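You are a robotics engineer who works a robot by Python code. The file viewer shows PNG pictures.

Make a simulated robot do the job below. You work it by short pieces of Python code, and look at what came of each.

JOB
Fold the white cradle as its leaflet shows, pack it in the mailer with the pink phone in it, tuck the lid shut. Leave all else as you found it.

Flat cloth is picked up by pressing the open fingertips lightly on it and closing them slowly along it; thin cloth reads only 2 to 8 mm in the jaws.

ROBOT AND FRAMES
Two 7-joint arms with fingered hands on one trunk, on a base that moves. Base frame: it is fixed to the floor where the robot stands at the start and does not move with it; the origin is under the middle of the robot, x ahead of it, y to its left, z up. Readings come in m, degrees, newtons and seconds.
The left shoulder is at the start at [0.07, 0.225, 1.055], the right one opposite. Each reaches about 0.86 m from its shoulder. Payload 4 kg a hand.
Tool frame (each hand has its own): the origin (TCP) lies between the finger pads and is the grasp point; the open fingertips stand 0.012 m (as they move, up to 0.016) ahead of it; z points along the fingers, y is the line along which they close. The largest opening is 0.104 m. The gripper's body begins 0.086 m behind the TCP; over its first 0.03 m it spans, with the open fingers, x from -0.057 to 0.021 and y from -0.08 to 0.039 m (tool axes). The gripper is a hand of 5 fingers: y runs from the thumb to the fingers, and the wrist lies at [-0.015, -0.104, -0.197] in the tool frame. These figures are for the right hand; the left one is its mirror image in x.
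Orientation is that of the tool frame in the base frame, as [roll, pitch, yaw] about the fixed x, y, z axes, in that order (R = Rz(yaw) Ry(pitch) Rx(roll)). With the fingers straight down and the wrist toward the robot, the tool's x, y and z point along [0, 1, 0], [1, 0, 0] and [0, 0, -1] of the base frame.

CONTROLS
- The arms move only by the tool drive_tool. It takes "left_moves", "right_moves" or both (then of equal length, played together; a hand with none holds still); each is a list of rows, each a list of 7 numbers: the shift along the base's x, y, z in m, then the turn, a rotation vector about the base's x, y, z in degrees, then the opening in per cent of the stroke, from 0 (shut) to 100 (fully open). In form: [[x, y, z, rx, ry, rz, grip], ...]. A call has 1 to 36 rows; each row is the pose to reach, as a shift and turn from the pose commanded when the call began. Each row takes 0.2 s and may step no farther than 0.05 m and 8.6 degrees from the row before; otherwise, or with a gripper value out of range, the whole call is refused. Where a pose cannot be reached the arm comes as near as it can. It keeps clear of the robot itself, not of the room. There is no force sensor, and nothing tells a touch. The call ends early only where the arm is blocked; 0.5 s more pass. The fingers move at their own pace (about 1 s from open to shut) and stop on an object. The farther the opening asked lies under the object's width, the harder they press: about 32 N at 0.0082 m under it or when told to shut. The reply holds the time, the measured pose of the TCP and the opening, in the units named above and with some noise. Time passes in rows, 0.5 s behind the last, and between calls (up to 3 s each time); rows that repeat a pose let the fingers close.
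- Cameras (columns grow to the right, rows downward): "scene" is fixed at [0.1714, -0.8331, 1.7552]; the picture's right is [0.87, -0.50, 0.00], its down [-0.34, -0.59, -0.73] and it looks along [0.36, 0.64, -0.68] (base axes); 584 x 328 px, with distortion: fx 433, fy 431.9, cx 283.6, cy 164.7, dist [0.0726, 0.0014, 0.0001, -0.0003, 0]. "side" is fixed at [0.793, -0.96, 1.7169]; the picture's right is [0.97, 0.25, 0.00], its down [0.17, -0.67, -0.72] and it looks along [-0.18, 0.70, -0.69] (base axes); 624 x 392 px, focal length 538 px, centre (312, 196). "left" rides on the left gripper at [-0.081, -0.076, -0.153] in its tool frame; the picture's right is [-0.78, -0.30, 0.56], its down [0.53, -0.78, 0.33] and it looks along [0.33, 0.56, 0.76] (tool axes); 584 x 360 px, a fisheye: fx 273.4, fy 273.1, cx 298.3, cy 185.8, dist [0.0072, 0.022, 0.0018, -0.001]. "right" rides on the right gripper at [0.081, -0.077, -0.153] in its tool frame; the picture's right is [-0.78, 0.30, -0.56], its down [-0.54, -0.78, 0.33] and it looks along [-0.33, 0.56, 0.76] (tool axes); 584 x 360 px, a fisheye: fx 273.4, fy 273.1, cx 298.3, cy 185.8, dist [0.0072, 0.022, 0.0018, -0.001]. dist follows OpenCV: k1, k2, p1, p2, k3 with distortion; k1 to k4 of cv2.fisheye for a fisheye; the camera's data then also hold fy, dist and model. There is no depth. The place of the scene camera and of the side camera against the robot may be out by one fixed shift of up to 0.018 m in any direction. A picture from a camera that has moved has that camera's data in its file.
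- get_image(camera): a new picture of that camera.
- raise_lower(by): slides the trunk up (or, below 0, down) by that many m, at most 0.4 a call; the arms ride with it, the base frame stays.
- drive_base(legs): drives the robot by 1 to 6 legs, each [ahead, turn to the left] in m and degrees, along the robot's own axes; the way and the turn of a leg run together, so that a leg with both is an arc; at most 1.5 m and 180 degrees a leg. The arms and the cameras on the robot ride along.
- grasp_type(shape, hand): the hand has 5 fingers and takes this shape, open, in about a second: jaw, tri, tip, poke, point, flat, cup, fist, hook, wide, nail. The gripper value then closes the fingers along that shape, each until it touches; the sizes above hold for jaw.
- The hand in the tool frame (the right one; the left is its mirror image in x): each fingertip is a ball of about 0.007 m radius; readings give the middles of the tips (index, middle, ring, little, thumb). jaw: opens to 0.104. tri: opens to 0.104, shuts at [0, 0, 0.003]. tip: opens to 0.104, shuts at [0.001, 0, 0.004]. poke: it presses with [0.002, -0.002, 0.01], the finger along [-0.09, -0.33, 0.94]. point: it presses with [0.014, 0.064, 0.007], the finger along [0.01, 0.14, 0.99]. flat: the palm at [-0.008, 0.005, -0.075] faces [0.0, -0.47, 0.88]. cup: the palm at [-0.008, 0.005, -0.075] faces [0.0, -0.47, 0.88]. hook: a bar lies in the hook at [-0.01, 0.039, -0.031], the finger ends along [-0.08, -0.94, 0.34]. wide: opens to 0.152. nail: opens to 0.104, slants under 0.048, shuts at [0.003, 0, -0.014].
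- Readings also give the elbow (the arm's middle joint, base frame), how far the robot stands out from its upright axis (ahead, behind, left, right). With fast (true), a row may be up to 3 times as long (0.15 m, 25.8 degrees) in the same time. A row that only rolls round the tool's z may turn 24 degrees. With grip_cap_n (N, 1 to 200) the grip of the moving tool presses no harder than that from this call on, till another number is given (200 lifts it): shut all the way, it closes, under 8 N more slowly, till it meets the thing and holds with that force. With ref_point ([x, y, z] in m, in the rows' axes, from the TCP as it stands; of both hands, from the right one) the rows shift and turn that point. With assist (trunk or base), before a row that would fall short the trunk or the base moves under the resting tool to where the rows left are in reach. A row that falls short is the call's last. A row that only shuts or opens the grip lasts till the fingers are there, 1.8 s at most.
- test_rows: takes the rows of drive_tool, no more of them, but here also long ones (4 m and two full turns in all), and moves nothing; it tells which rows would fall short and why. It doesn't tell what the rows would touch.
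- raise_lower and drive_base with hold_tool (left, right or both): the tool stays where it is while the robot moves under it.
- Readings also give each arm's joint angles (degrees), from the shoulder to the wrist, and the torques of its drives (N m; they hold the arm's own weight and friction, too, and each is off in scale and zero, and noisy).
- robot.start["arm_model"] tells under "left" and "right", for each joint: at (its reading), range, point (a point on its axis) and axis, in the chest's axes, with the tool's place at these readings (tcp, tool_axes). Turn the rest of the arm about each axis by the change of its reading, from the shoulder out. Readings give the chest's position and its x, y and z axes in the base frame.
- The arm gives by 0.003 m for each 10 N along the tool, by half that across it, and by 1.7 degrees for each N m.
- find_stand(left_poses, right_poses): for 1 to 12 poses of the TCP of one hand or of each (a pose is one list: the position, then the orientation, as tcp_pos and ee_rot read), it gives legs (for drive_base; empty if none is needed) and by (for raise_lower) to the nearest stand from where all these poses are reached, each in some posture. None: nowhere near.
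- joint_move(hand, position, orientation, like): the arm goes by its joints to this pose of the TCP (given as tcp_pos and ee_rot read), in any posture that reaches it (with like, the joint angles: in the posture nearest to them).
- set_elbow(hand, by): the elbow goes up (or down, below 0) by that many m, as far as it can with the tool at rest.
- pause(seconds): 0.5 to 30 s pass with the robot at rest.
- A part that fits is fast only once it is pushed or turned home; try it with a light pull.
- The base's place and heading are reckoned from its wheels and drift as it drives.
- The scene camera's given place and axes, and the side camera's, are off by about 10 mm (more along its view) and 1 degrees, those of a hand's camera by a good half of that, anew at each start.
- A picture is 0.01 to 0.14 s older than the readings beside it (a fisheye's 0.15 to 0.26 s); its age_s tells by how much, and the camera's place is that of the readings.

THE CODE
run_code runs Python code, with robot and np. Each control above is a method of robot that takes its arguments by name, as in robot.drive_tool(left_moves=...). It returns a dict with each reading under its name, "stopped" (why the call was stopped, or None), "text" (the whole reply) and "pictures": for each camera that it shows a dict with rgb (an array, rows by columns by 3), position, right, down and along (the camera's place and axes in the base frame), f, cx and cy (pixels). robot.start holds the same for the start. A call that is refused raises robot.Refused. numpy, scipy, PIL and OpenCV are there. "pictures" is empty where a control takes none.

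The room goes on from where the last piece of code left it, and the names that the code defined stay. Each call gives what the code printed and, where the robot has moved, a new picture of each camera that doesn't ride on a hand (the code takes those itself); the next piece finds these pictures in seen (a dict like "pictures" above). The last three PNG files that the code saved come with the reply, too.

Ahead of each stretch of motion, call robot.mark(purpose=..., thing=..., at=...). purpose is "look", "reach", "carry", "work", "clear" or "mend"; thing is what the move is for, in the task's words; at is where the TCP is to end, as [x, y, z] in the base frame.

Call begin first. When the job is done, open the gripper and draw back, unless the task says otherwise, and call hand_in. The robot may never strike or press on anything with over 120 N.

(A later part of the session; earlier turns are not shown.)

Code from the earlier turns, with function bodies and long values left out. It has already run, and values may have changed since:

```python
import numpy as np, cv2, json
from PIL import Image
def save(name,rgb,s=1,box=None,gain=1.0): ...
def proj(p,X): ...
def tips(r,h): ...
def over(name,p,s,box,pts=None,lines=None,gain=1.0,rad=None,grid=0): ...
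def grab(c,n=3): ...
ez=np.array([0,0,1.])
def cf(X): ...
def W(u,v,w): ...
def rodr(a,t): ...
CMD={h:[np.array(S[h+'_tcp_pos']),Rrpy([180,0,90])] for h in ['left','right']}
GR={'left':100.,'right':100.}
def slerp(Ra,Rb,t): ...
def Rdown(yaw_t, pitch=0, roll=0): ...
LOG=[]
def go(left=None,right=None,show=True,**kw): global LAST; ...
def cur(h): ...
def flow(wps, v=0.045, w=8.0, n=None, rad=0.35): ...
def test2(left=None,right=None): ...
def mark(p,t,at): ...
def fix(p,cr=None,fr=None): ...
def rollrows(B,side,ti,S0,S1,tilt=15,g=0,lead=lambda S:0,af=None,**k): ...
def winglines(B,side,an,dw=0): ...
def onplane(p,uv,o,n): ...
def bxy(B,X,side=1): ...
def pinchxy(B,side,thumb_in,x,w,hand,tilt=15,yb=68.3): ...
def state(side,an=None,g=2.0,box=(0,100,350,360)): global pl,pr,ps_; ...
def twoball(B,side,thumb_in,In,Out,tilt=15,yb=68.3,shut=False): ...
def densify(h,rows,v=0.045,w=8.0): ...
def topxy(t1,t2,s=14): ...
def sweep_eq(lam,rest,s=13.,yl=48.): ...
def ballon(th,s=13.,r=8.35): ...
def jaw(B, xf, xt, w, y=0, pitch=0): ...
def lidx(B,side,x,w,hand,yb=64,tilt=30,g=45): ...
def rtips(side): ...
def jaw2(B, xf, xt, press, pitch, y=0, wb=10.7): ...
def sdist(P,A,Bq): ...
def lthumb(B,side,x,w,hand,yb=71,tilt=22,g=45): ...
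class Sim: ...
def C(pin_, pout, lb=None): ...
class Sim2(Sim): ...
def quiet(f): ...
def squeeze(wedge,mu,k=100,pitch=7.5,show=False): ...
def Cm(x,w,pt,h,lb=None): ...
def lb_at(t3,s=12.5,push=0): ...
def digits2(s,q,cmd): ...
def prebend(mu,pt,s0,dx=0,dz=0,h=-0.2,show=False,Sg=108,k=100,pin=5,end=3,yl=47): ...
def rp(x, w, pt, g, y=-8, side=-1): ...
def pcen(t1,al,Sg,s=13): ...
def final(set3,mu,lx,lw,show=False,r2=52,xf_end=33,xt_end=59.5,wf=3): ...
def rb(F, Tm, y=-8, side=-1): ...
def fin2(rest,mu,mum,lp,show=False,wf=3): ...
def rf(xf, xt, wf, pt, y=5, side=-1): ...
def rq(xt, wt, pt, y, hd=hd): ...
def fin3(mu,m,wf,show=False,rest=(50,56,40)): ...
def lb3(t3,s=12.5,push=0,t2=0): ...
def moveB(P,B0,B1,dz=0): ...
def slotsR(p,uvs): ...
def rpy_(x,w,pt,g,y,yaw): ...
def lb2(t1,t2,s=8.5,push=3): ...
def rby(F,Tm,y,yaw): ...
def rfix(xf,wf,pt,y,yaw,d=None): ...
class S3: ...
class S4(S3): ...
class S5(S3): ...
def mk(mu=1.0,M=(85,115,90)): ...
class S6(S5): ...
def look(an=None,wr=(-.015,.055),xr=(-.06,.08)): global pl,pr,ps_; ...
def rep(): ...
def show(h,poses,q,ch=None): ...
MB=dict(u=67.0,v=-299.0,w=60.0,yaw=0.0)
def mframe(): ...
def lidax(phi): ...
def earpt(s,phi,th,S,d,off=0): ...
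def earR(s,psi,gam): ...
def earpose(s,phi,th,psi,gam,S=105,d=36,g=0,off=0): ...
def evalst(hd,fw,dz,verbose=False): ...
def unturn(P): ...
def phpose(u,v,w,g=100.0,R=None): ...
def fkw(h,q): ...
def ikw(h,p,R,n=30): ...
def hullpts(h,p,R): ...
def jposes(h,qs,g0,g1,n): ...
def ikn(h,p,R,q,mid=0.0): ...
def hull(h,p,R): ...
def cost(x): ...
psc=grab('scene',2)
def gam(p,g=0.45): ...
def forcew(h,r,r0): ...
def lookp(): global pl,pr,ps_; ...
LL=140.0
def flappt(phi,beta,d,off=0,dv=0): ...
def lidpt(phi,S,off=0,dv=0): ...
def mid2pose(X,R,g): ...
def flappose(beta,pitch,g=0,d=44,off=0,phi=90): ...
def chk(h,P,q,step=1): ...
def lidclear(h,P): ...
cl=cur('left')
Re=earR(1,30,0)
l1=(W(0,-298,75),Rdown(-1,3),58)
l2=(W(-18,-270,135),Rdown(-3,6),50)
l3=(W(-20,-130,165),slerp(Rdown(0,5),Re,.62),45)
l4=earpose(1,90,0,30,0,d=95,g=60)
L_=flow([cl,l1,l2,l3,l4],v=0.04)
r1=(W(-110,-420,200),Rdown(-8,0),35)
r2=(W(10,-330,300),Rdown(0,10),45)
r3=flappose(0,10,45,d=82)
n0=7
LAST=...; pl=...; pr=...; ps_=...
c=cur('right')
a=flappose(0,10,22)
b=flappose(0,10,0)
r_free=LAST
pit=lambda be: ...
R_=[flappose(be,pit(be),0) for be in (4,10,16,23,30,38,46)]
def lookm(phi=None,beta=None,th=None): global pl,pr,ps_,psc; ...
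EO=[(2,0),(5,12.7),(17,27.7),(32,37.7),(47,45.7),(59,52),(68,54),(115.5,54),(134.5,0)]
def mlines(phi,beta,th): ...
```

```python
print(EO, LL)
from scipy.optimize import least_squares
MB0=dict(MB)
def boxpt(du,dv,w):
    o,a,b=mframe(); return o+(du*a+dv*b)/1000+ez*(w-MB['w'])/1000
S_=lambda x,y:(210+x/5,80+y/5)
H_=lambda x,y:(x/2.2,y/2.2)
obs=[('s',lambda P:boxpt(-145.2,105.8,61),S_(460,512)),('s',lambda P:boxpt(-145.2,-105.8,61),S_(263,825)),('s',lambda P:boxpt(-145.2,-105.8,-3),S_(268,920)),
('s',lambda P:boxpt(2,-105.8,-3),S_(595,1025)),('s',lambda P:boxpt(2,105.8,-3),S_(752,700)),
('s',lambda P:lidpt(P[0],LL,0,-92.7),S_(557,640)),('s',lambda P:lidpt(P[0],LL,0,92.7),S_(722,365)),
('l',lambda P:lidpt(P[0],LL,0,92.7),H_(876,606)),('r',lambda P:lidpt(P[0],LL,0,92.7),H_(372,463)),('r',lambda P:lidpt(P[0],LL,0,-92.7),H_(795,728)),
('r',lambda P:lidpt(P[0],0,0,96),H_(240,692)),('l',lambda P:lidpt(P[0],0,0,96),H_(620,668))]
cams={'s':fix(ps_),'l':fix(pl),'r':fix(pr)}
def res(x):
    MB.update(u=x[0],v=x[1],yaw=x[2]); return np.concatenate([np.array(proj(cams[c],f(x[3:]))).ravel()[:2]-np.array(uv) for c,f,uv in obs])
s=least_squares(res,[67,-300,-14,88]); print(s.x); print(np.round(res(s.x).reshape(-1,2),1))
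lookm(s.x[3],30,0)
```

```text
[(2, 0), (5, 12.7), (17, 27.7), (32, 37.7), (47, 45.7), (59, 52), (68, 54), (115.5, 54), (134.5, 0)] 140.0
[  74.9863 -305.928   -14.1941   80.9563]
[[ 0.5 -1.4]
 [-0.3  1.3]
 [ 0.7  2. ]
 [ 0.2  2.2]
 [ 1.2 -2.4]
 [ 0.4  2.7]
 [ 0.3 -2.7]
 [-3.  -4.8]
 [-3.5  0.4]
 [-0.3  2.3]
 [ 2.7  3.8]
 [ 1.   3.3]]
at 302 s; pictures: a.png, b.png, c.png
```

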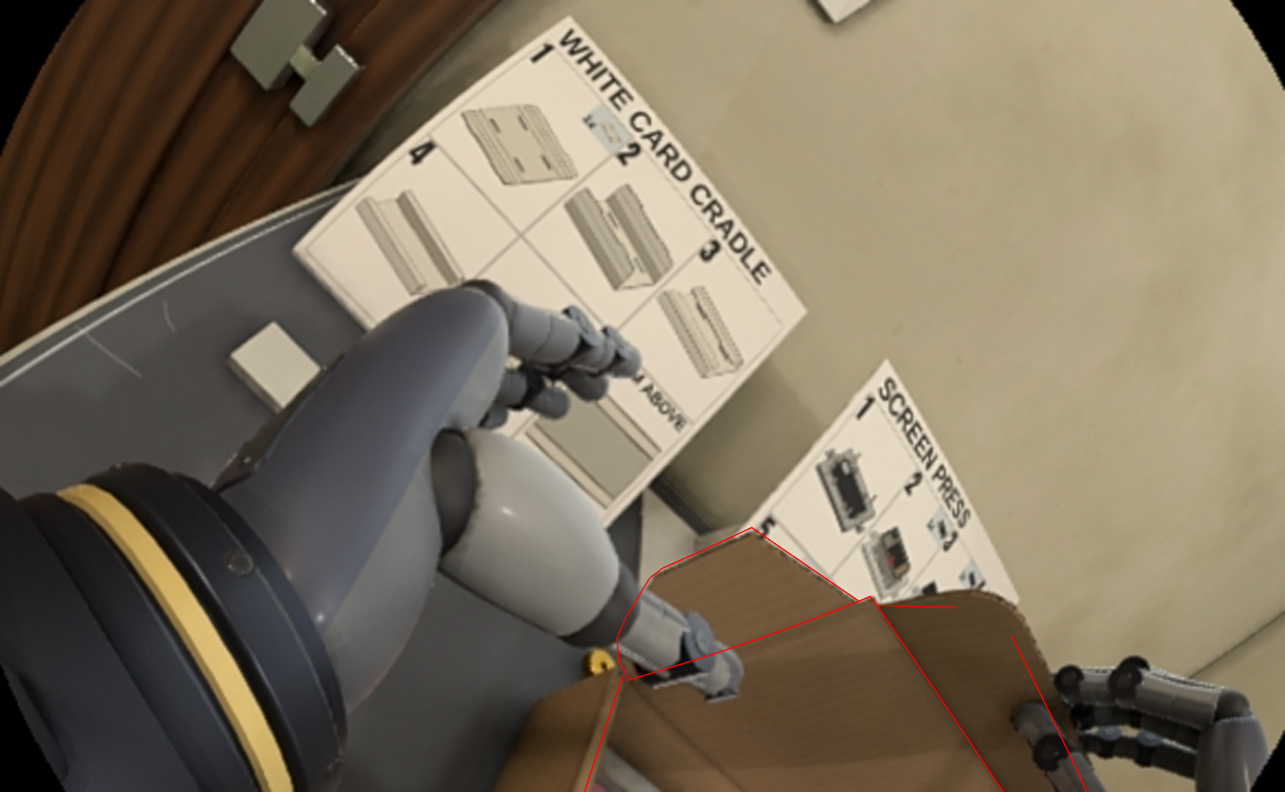

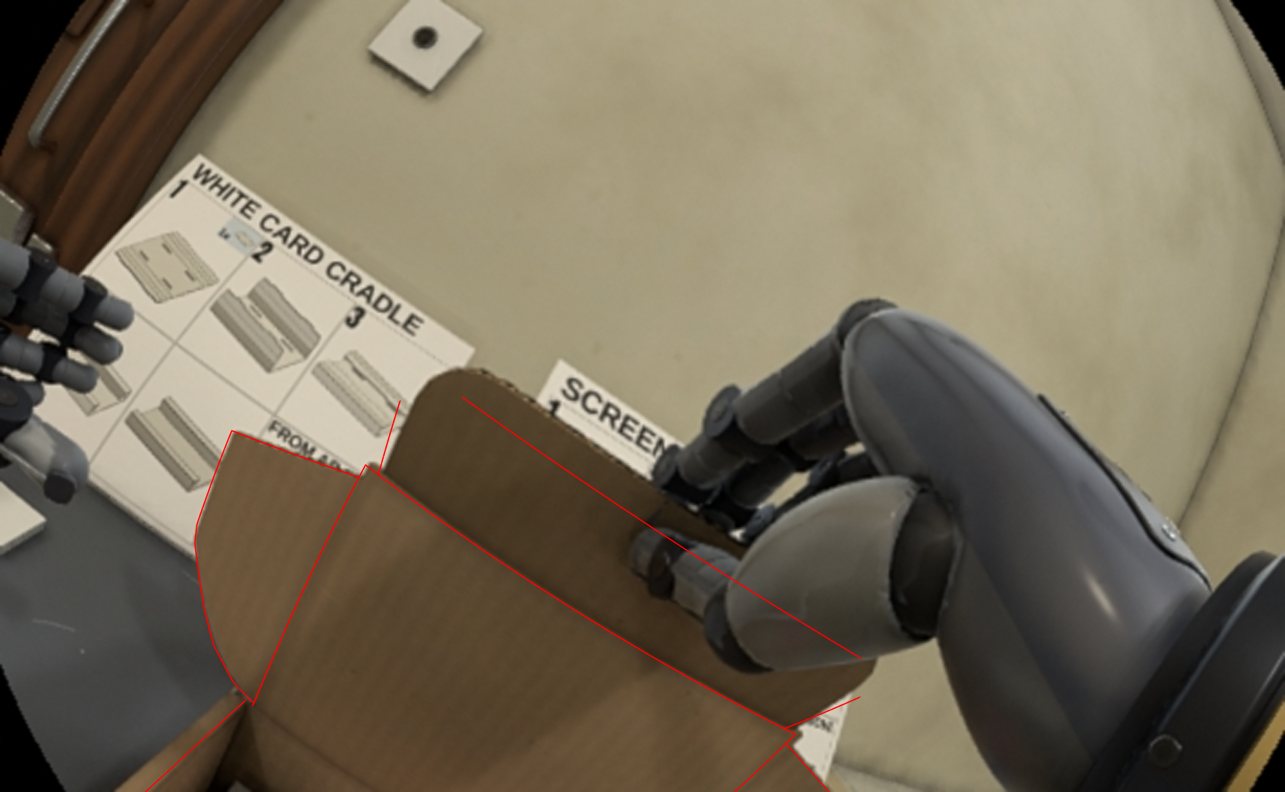

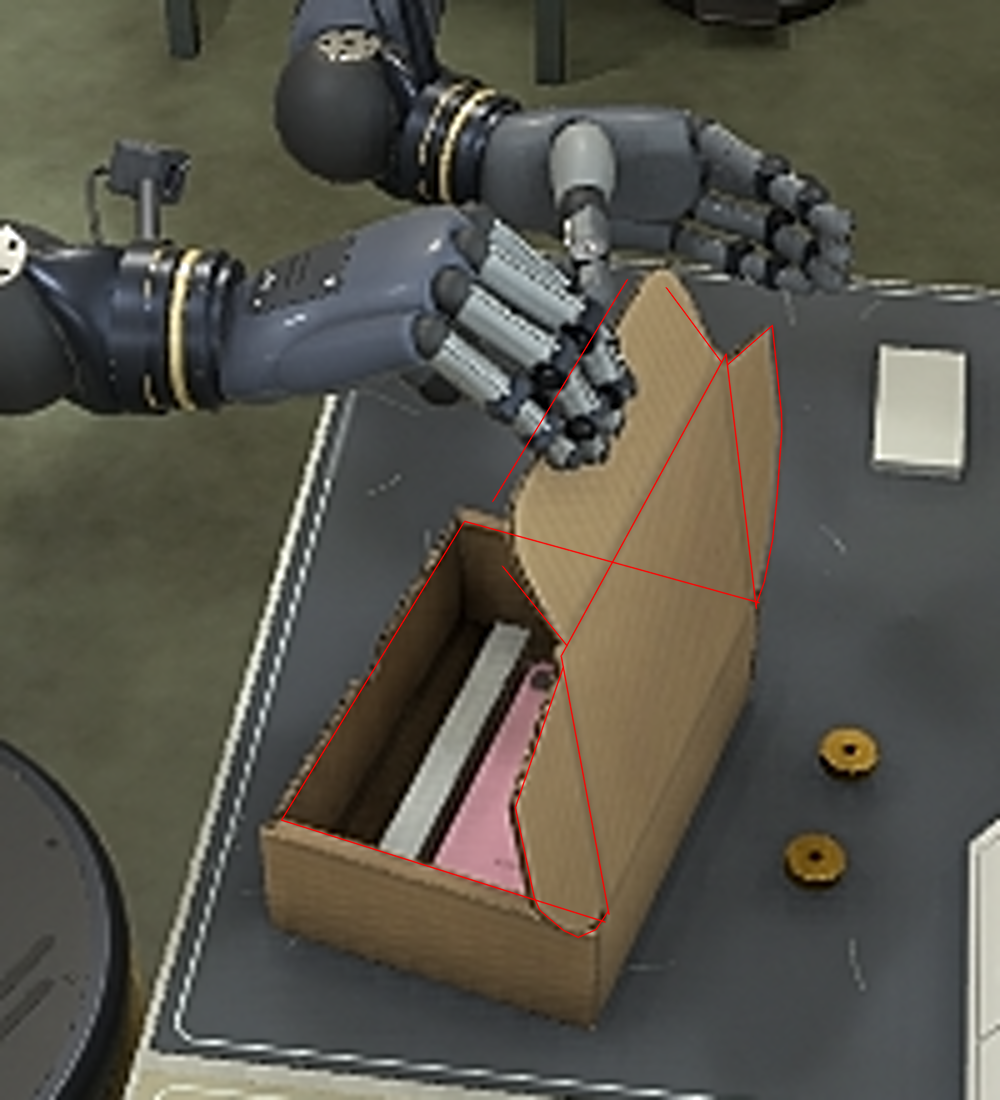

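```python
o,a,b=mframe()
def mf(X):
    o,a,b=mframe(); X=np.atleast_2d(X); return np.round(np.stack([(X-o)@a,(X-o)@b,(X-o)@ez],1)*1000,1)
print(tips(LAST,'right'))
print(mf(tips(LAST,'right')))
for be in (15,20,25): print(be, mf([flappt(81,be,0),flappt(81,be,44),flappt(81,be,57)]))
for be in (15,20,25):
    over(f'f{be}.png',fix(pr),2.2,(130,140,420,360),None,lines=mlines(81,be,0),gain=1.4)
print(LAST['text'])
```

```text
[[ 0.6317 -0.1904  1.0477]
 [ 0.6314 -0.2087  1.0449]
 [ 0.6289 -0.2255  1.0449]
 [ 0.6218 -0.2413  1.0529]
 [ 0.6226 -0.1968  1.0382]]
[[-38.8   4.8 181.8]
 [-36.6 -13.4 179. ]
 [-36.8 -30.3 179. ]
 [-41.6 -47.  187. ]
 [-47.   -2.7 172.3]]
15 [[-21.9   0.  138.3]
 [-39.8   0.  178.5]
 [-45.1  -0.  190.3]]
20 [[-21.9   0.  138.3]
 [-43.2   0.  176.8]
 [-49.5   0.  188.1]]
25 [[-21.9   0.  138.3]
 [-46.5   0.  174.8]
 [-53.8  -0.  185.5]]
clock: 301.7
left_tcp_pos: [0.6387, -0.0051, 0.9724]
left_ee_rot: [109.5, 89.9, 55.7]
left_finger_gap: 0.1015
left_shape: jaw
left_fingertips: [[-0.0065, 0.0578, 0.0033], [0.011, 0.0594, 0.0041], [0.0278, 0.059, -0.0004], [0.0431, 0.0574, -0.0187], [0.0006, -0.0584, 0.0022]]
left_joint angles: [47.3, 55.8, -60.3, 124.6, -19.4, -63.2, 172.4]
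left_joint torques: [10.43, 5.72, 6.69, 2.55, -0.91, 0.23, -0.09]
left_elbow: [0.3662, 0.3943, 0.9301]
right_tcp_pos: [0.6252, -0.1974, 1.044]
right_ee_rot: [125.2, 0.6, 96.7]
right_finger_gap: 0.0001
right_shape: jaw
right_fingertips: [[0.0061, 0.0073, 0.0038], [-0.012, 0.0034, 0.0035], [-0.0283, 0.0007, 0.0], [-0.0433, 0.002, -0.0118], [0.001, -0.0062, 0.0013]]
right_joint angles: [82.6, 32.2, -78.2, 107.1, 2.3, -49.1, 78.5]
right_joint torques: [12.43, 2.28, 5.39, 0.21, 0.01, -0.87, 0.06]
right_elbow: [0.2183, -0.4769, 1.0253]
right joints allow a turn about the tool's z of: [110.0, -240.0]
trunk travel left (down, up): [-0.551, 0.389]
robot x, y, heading: [-0.0009, -0.0006, -18.5]
stands out: [0.678, 0.27, 0.562, 0.451]
chest position: [-0.0009, 0.0013, 1.0563]
chest axes: [[0.9486, -0.3165, 0.0013], [0.3165, 0.9486, -0.0006], [-0.0011, 0.001, 1.0]]
at 302 s; pictures: f15.png, f20.png, f25.png
```

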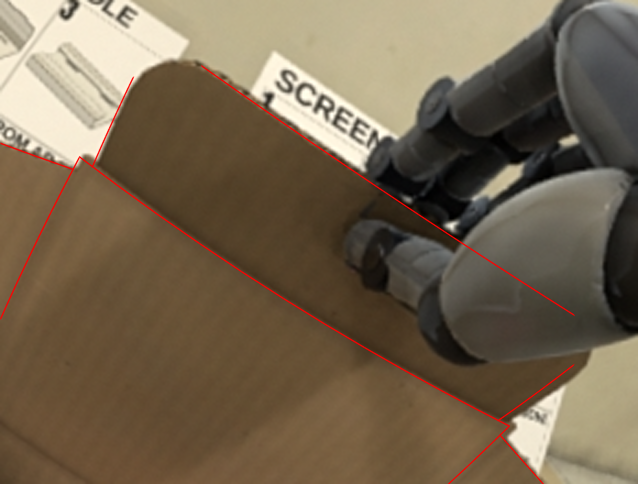

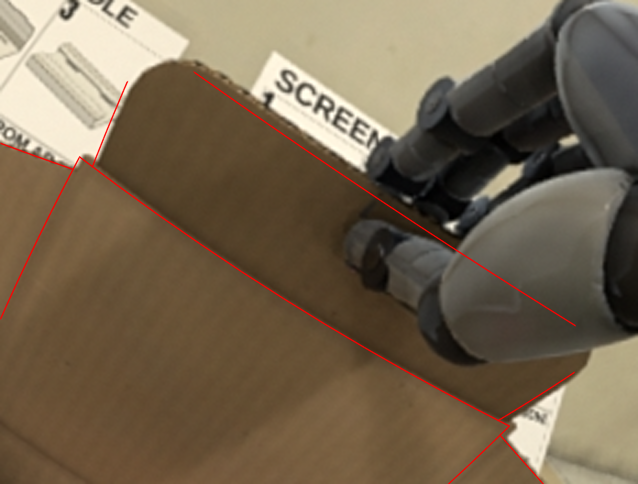

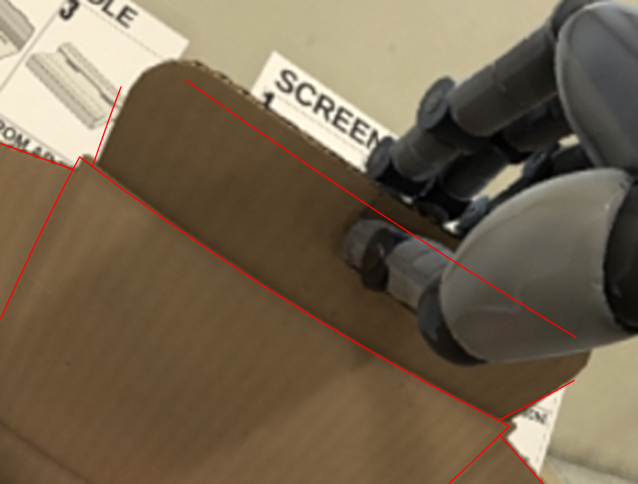

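```python
o,a,b=mframe()
R_c=CMD['right'][1].copy(); P_c=CMD['right'][0].copy()
mid_t=np.array([0,-0.0005,0.0025])
print('cmd pinch',mf(P_c+R_c@mid_t))
def fl2(phi,be,dl,g=0,d=44,dv=-3,off=0):
    R=rodr(b,np.radians(-dl))@R_c
    return (flappt(phi,be,d,off,dv)-R@mid_t,R,g)
print('z dirs',[np.round([fl2(90,90,dl)[1][:,2]@v for v in (a,b,ez)],2) for dl in (0,30)])
wps=[cur('right'),fl2(90,58,7),fl2(94,75,18)]
P=flow(wps,v=0.006,w=3.5)
print(len(P)); test2(None,P)
qR=np.array(LAST['right_joint angles'])
chk('right',P+flow([wps[-1],fl2(94,90,30),fl2(94,120,37)],v=0.008,w=4),qR,3)
```

```text
cmd pinch [[-40.3  -4.8 170.7]]
z dirs [array([ 0.79,  0.2 , -0.58]), array([ 0.97,  0.2 , -0.11])]
7
7 rows: every row is in reach
r [  33.7 -300.5  232.5] [ 80.  32. -77. 107.  -1. -49.  79.] e 0.0000 m 37 wrist [-188. -315.  256.] elbow [-405. -532.  206.]
r [  37.7 -300.   223.4] [ 71.  31. -73. 106. -20. -45.  84.] e 0.0000 m 38 wrist [-185. -315.  214.] elbow [-410. -523.  161.]
r [  41.2 -300.9  216.7] [ 63.  29. -69. 103. -37. -41.  89.] e 0.0000 m 41 wrist [-179. -316.  180.] elbow [-415. -510.  123.]
r [  39.3 -300.4  206.9] [ 53.  26. -63.  99. -62. -36. 101.] e 0.0000 m 45 wrist [-172. -318.  135.] elbow [-425. -488.   77.]
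r [  42.2 -301.2  186.2] [ 49.  23. -63.  92. -88. -38. 120.] e 0.0000 m 46 wrist [-157. -322.   87.] elbow [-427. -472.   56.]
r [  42.9 -301.3  182.3] [ 50.  23. -64.  90. -91. -40. 123.] e 0.0000 m 46 wrist [-154. -322.   79.] elbow [-426. -472.   57.]
at 302 s; pictures: scene, side
```

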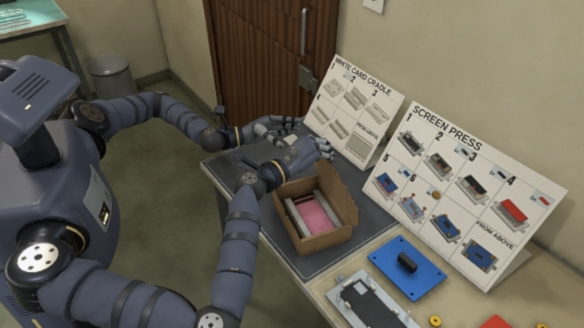

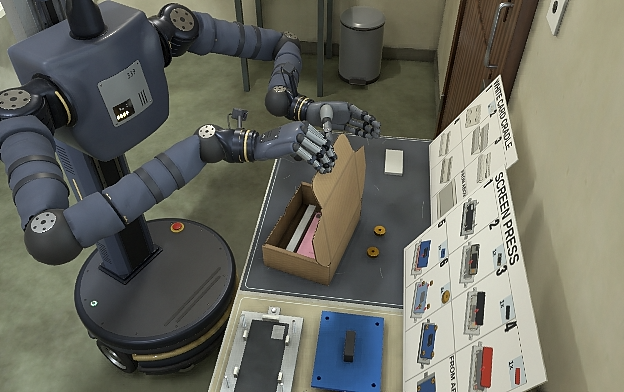

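```python
wps=[cur('right'),fl2(91,63,9)]
P=flow(wps,v=0.004,w=3)
mark('work','mailer lid tuck flap',P[-1][0])
go(None,P)
print(forcew('right',LAST,r_free)); print(LAST['right_fingertips']); print(mf(tips(LAST,'right')))
lookm(88,50,0)
```

```text
NOTE ["right joints allow a turn about the tool's z of: [130.0, -240.0]"]
t 303.2 stopped None chest z 1.0567
right T [  33.9 -297.   230.7] err [-3.   2.9  7. ] rot err 0.8 gap 0.0001 q [74.8, 31.5, -76.4, 106.7, -17.3, -47.0, 85.0] tq [11.06, 2.06, 4.04, 0.12, 0.47, -0.47, -0.03]
    tips [[40.7, -290.3, 234.1], [38.5, -310.1, 233.2], [34.1, -325.2, 232.7], [21.6, -338.5, 239.5], [32.4, -296.3, 224.5]]
[-11.2  -5.3  -9.3]
[[0.0065, 0.0063, 0.0044], [-0.0132, 0.0037, 0.0033], [-0.0283, 0.0007, 0.0], [-0.042, 0.0007, -0.0139], [0.001, -0.0062, 0.0013]]
[[-37.1   6.7 172.6]
 [-34.4 -13.  171.7]
 [-34.9 -28.7 171.2]
 [-43.7 -44.7 178. ]
 [-43.7  -1.1 163. ]]
at 303 s; pictures: scene, side, a.png, b.png, c.png
```

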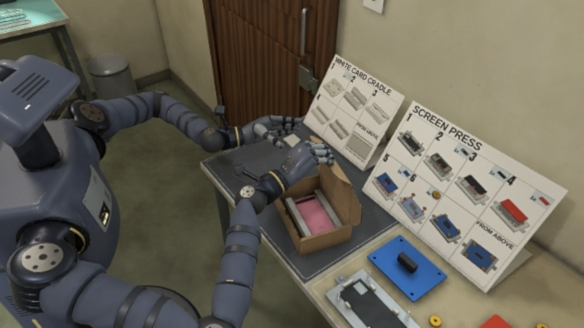

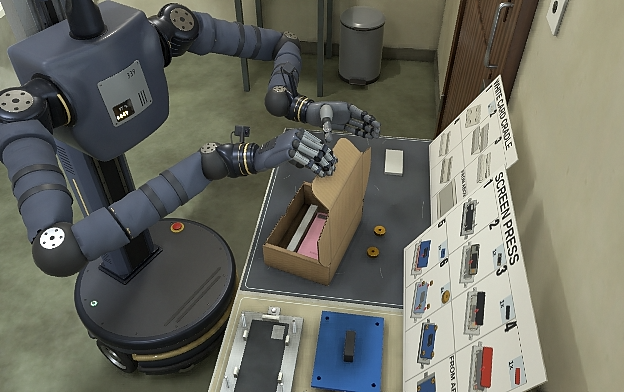

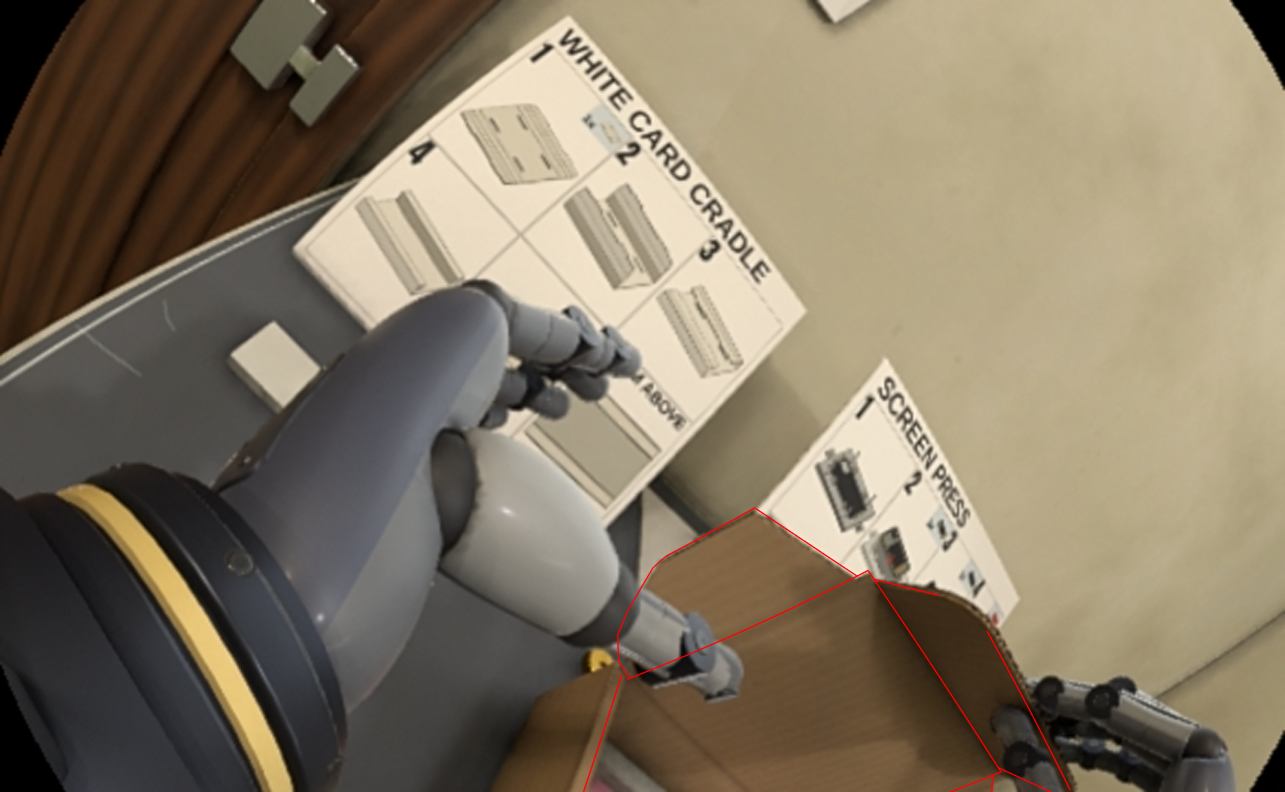

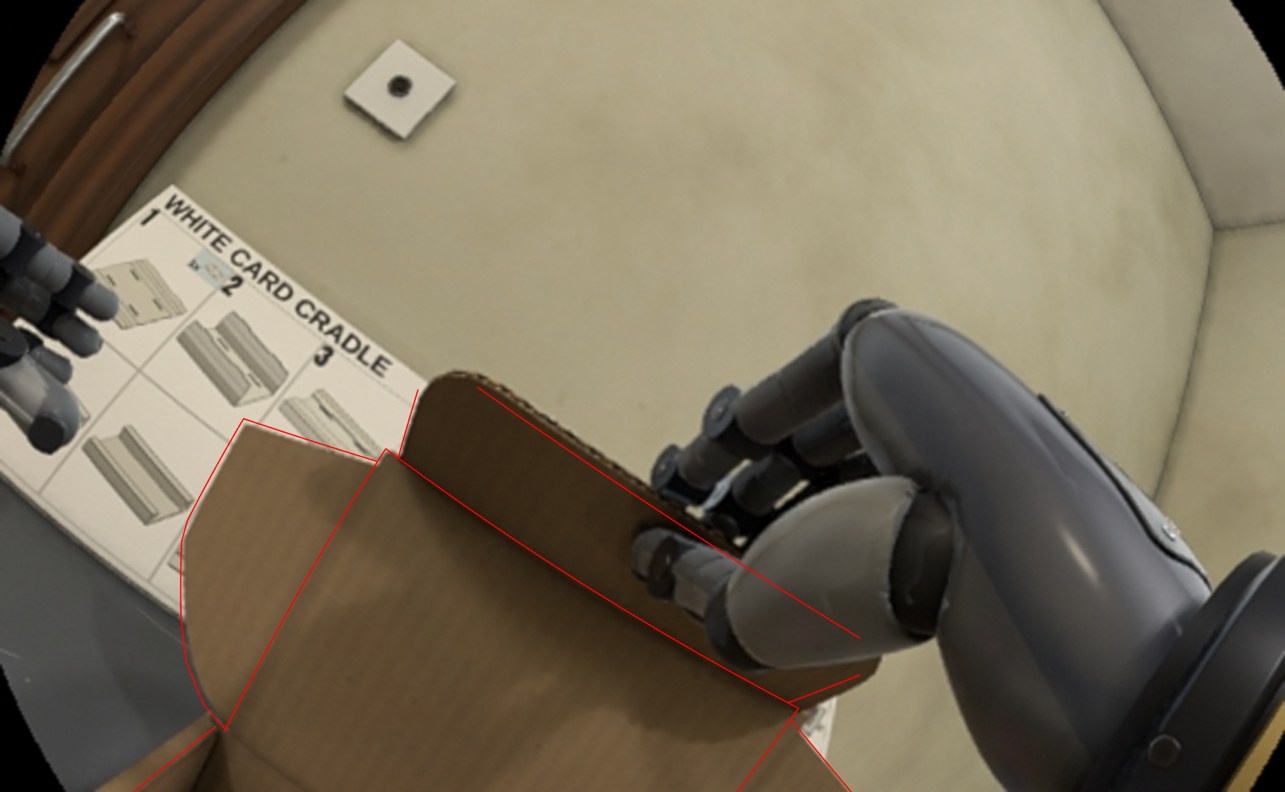

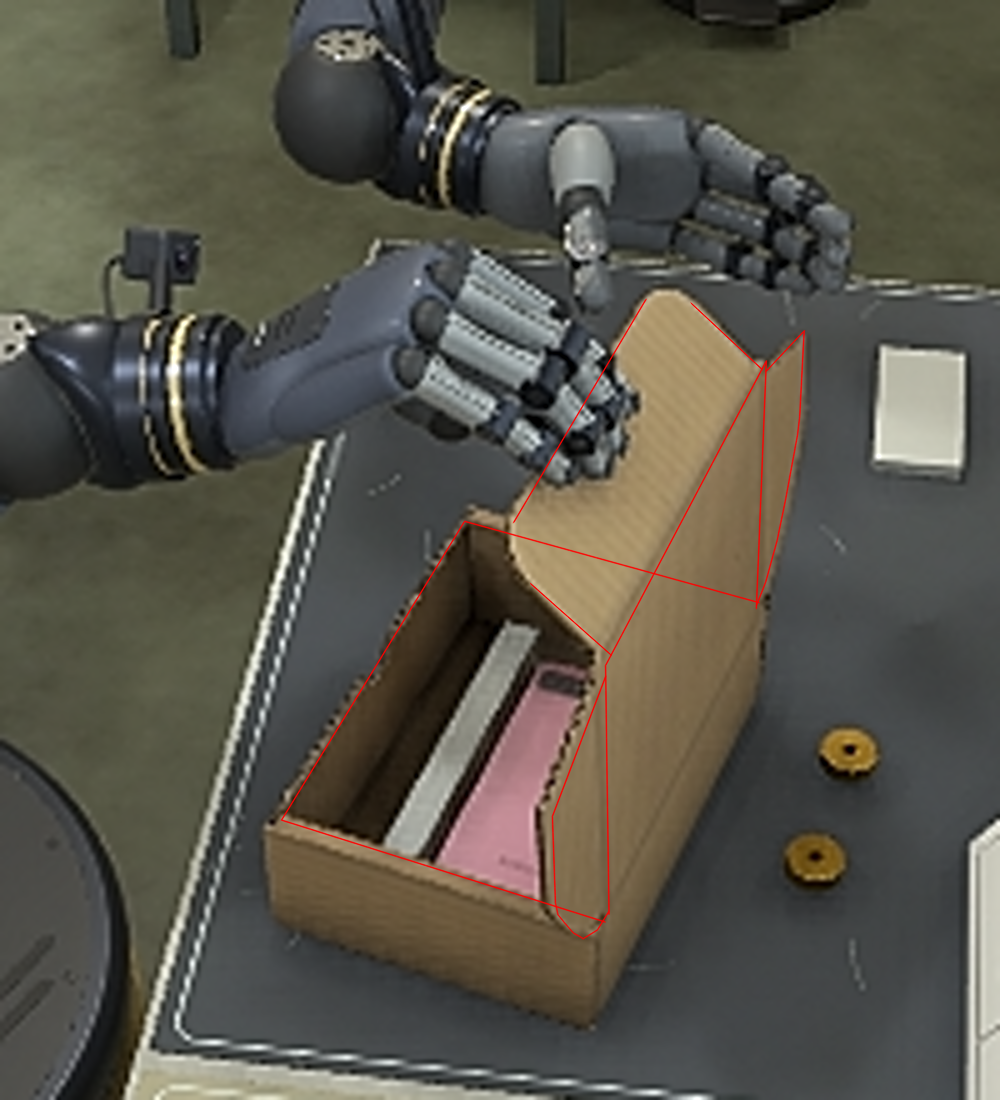

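```python
MB1=dict(MB); MB.update(MB0)
ps0=robot.start['pictures']['side']
print(ps0.keys())
im=[over(None,fix(dict(ps_,rgb=ps0['rgb'])),3,(230,100,420,300),None,lines=mlines(ph,0,0)) for ph in (95,105)]
Image.fromarray(np.hstack(im)).save('a.png')
MB.update(MB1)
```

```text
dict_keys(['position', 'right', 'down', 'along', 'f', 'cx', 'cy', 'age_s', 'rgb'])
at 303 s; pictures: a.png
```

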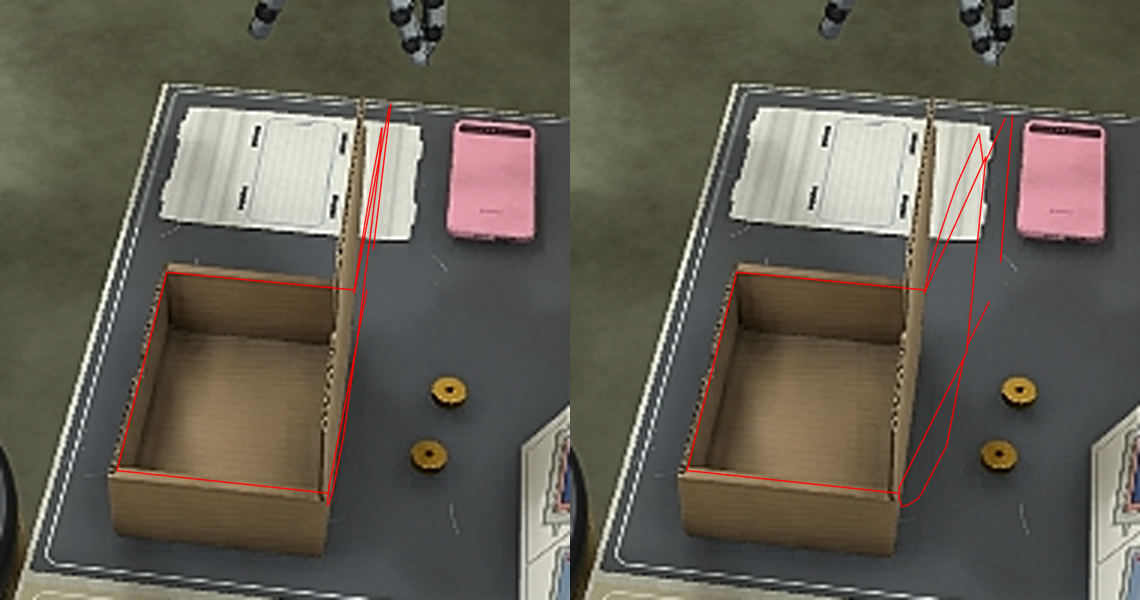

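```python
wps=[cur('right'),fl2(92,85,20),fl2(92,105,29)]
P=flow(wps,v=0.007,w=4)
print(len(P))
mark('work','mailer lid tuck flap',P[-1][0])
go(None,P)
print(forcew('right',LAST,r_free)); print(LAST['right_fingertips']); print(mf(tips(LAST,'right')))
lookm(89,95,0)
```

```text
7
NOTE ["right joints allow a turn about the tool's z of: [110.0, -300.0]"]
t 304.9 stopped None chest z 1.0562
right T [  34.  -295.7  199.9] err [-1.   3.7  7.6] rot err 0.9 gap 0.0001 q [57.8, 28.1, -71.5, 98.8, -67.0, -42.5, 108.9] tq [11.22, 3.13, 4.76, 1.69, 0.46, -0.14, 0.05]
    tips [[38.3, -289.3, 202.6], [37.3, -308.4, 204.9], [33.2, -323.6, 204.2], [19.8, -337.0, 206.4], [34.8, -297.3, 192.2]]
[-22.5  -6.5 -10.4]
[[0.0061, 0.004, 0.0037], [-0.0132, 0.0037, 0.0033], [-0.0283, 0.0007, 0.0], [-0.0422, -0.0004, -0.013], [-0.0006, -0.0077, 0.0018]]
[[-39.7   7.1 141.1]
 [-35.9 -11.7 143.4]
 [-36.1 -27.4 142.7]
 [-45.9 -43.6 144.9]
 [-41.   -1.5 130.7]]
at 305 s; pictures: scene, side, a.png, b.png, c.png
```

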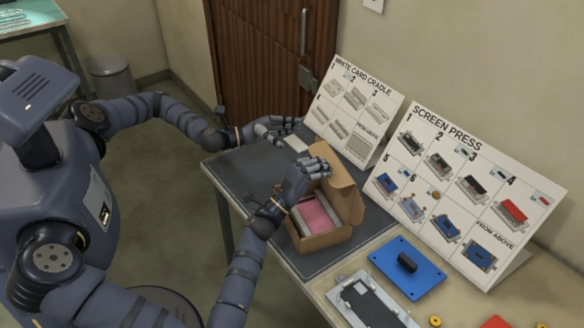

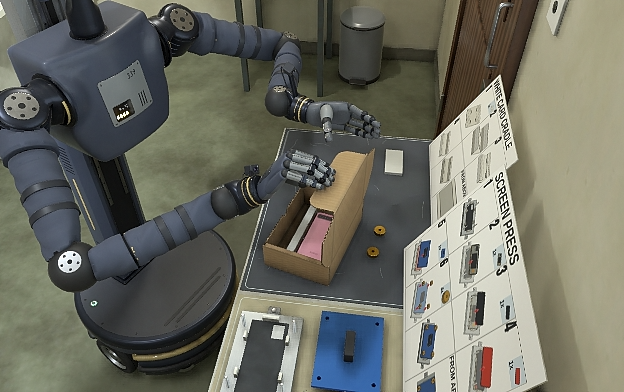

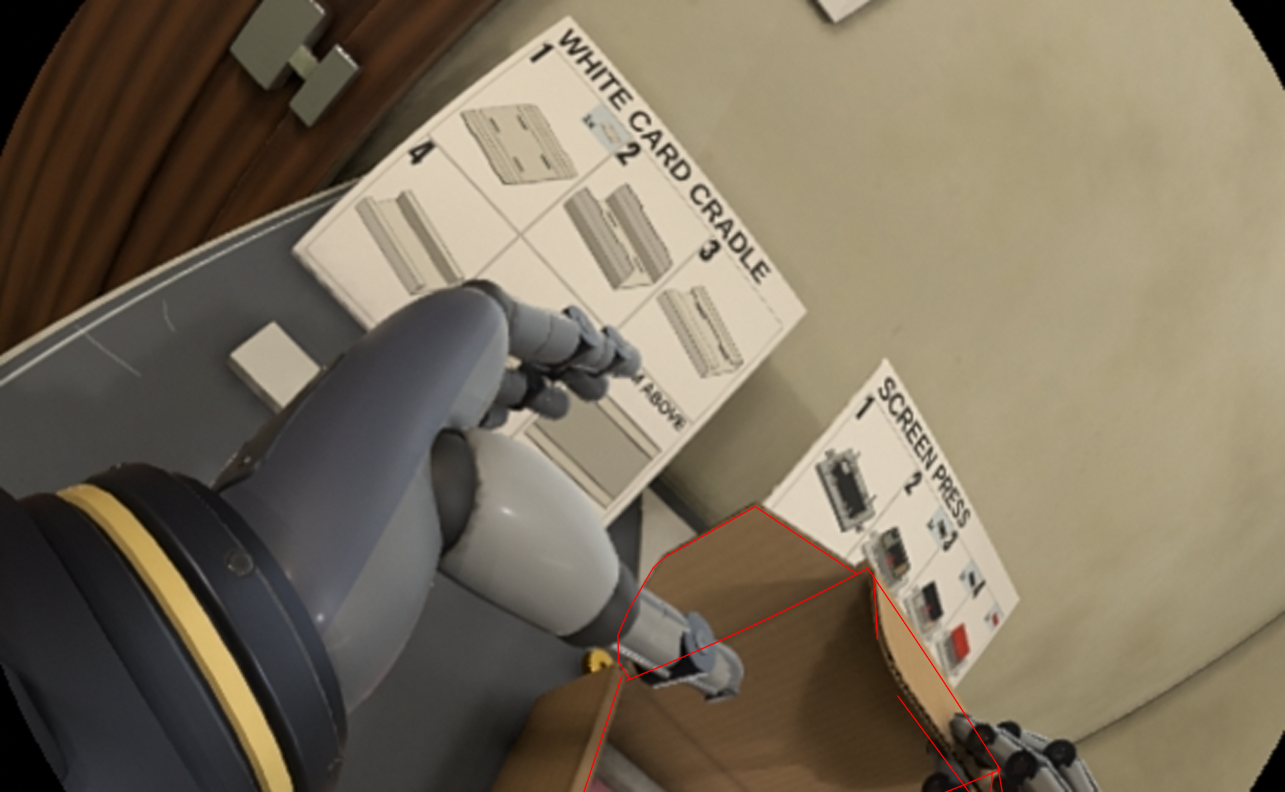

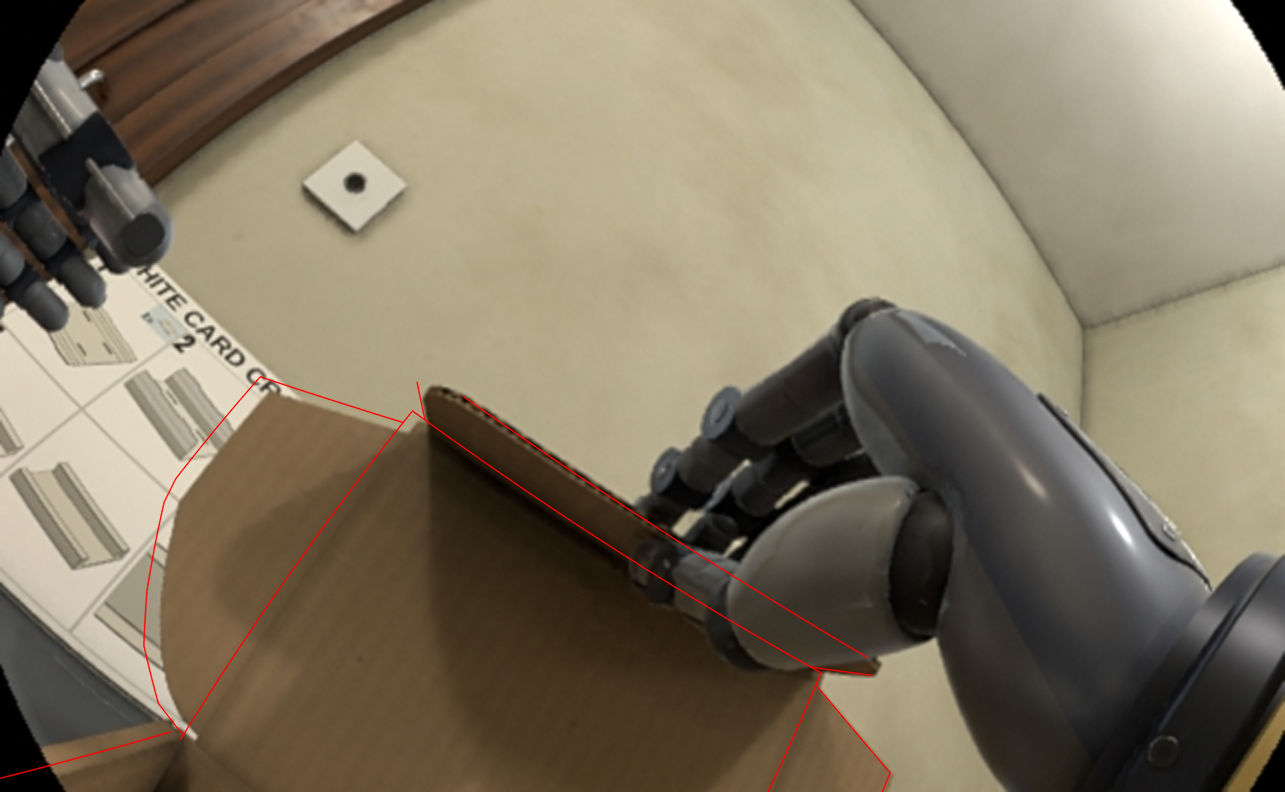

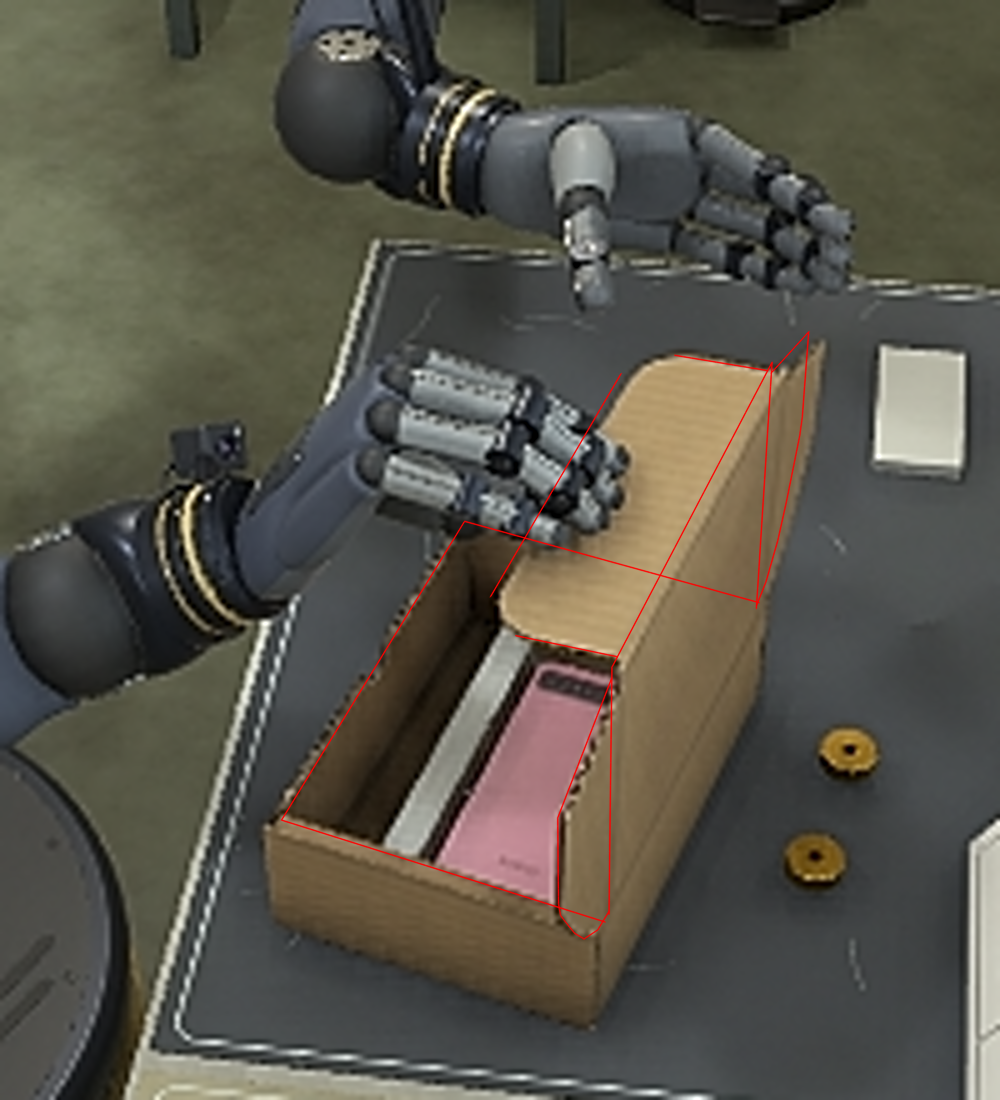

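```python
for be,dl in ((105,29),(130,29),(130,33)):
    p=fl2(92,be,dl); H=hull('right',p[0],p[1]); M=mf(H if not isinstance(H,tuple) else H[0])
    sel=(M[:,0]>-165)&(np.abs(M[:,1])<120)
    print(be,dl,M[sel][np.argsort(M[sel][:,2])[:4]])
    print('  axis',mf([p[0]+p[1]@(np.array([-.015,-.104,-.197])*t+np.array([-.015,-.03,-.10])*(1-t)) for t in (0,.33,.66,1)]))
```

```text
105 29 []
  axis [[-137.3  -42.2  115.5]
 [-170.7  -52.1   95.5]
 [-204.2  -61.9   75.4]
 [-238.7  -72.1   54.7]]
130 29 []
  axis [[-129.1  -42.2   98.3]
 [-162.5  -52.1   78.3]
 [-196.   -61.9   58.2]
 [-230.5  -72.1   37.5]]
130 33 []
  axis [[-127.8  -42.2   91.4]
 [-159.8  -52.1   69.1]
 [-191.8  -61.9   46.7]
 [-224.8  -72.1   23.7]]
at 305 s; pictures: none, as the robot has not moved
```

```python
P=flow([cur('right'),fl2(92,130,33)],v=0.007,w=4)
mark('work','mailer lid tuck flap',P[-1][0])
go(None,P)
print(forcew('right',LAST,r_free)); print(LAST['right_fingertips']); print(mf(tips(LAST,'right')))
lookm(90,115,0)
```

```text
NOTE ["right joints allow a turn about the tool's z of: [120.0, -300.0]"]
t 306.2 stopped None chest z 1.0567
right T [  41.9 -297.3  187.9] err [-1.   4.  12.9] rot err 1.9 gap 0.0001 q [56.3, 25.9, -72.4, 92.4, -80.5, -44.7, 119.0] tq [7.02, 3.42, 1.64, 0.76, 1.7, 1.15, 0.12]
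    tips [[45.7, -291.9, 190.7], [45.7, -308.3, 193.5], [41.9, -324.9, 193.5], [27.1, -338.5, 194.1], [43.7, -299.4, 179.2]]
[-18.6  -4.8 -17.4]
[[0.0051, 0.0037, 0.0034], [-0.0115, 0.004, 0.0042], [-0.0281, 0.0015, 0.0012], [-0.0422, -0.0004, -0.013], [-0.0007, -0.0089, 0.0021]]
[[-31.9   6.4 129.2]
 [-27.8  -9.5 132. ]
 [-27.4 -26.5 132. ]
 [-38.5 -43.3 132.6]
 [-31.9  -1.4 117.7]]
at 306 s; pictures: scene, side, a.png, b.png, c.png
```

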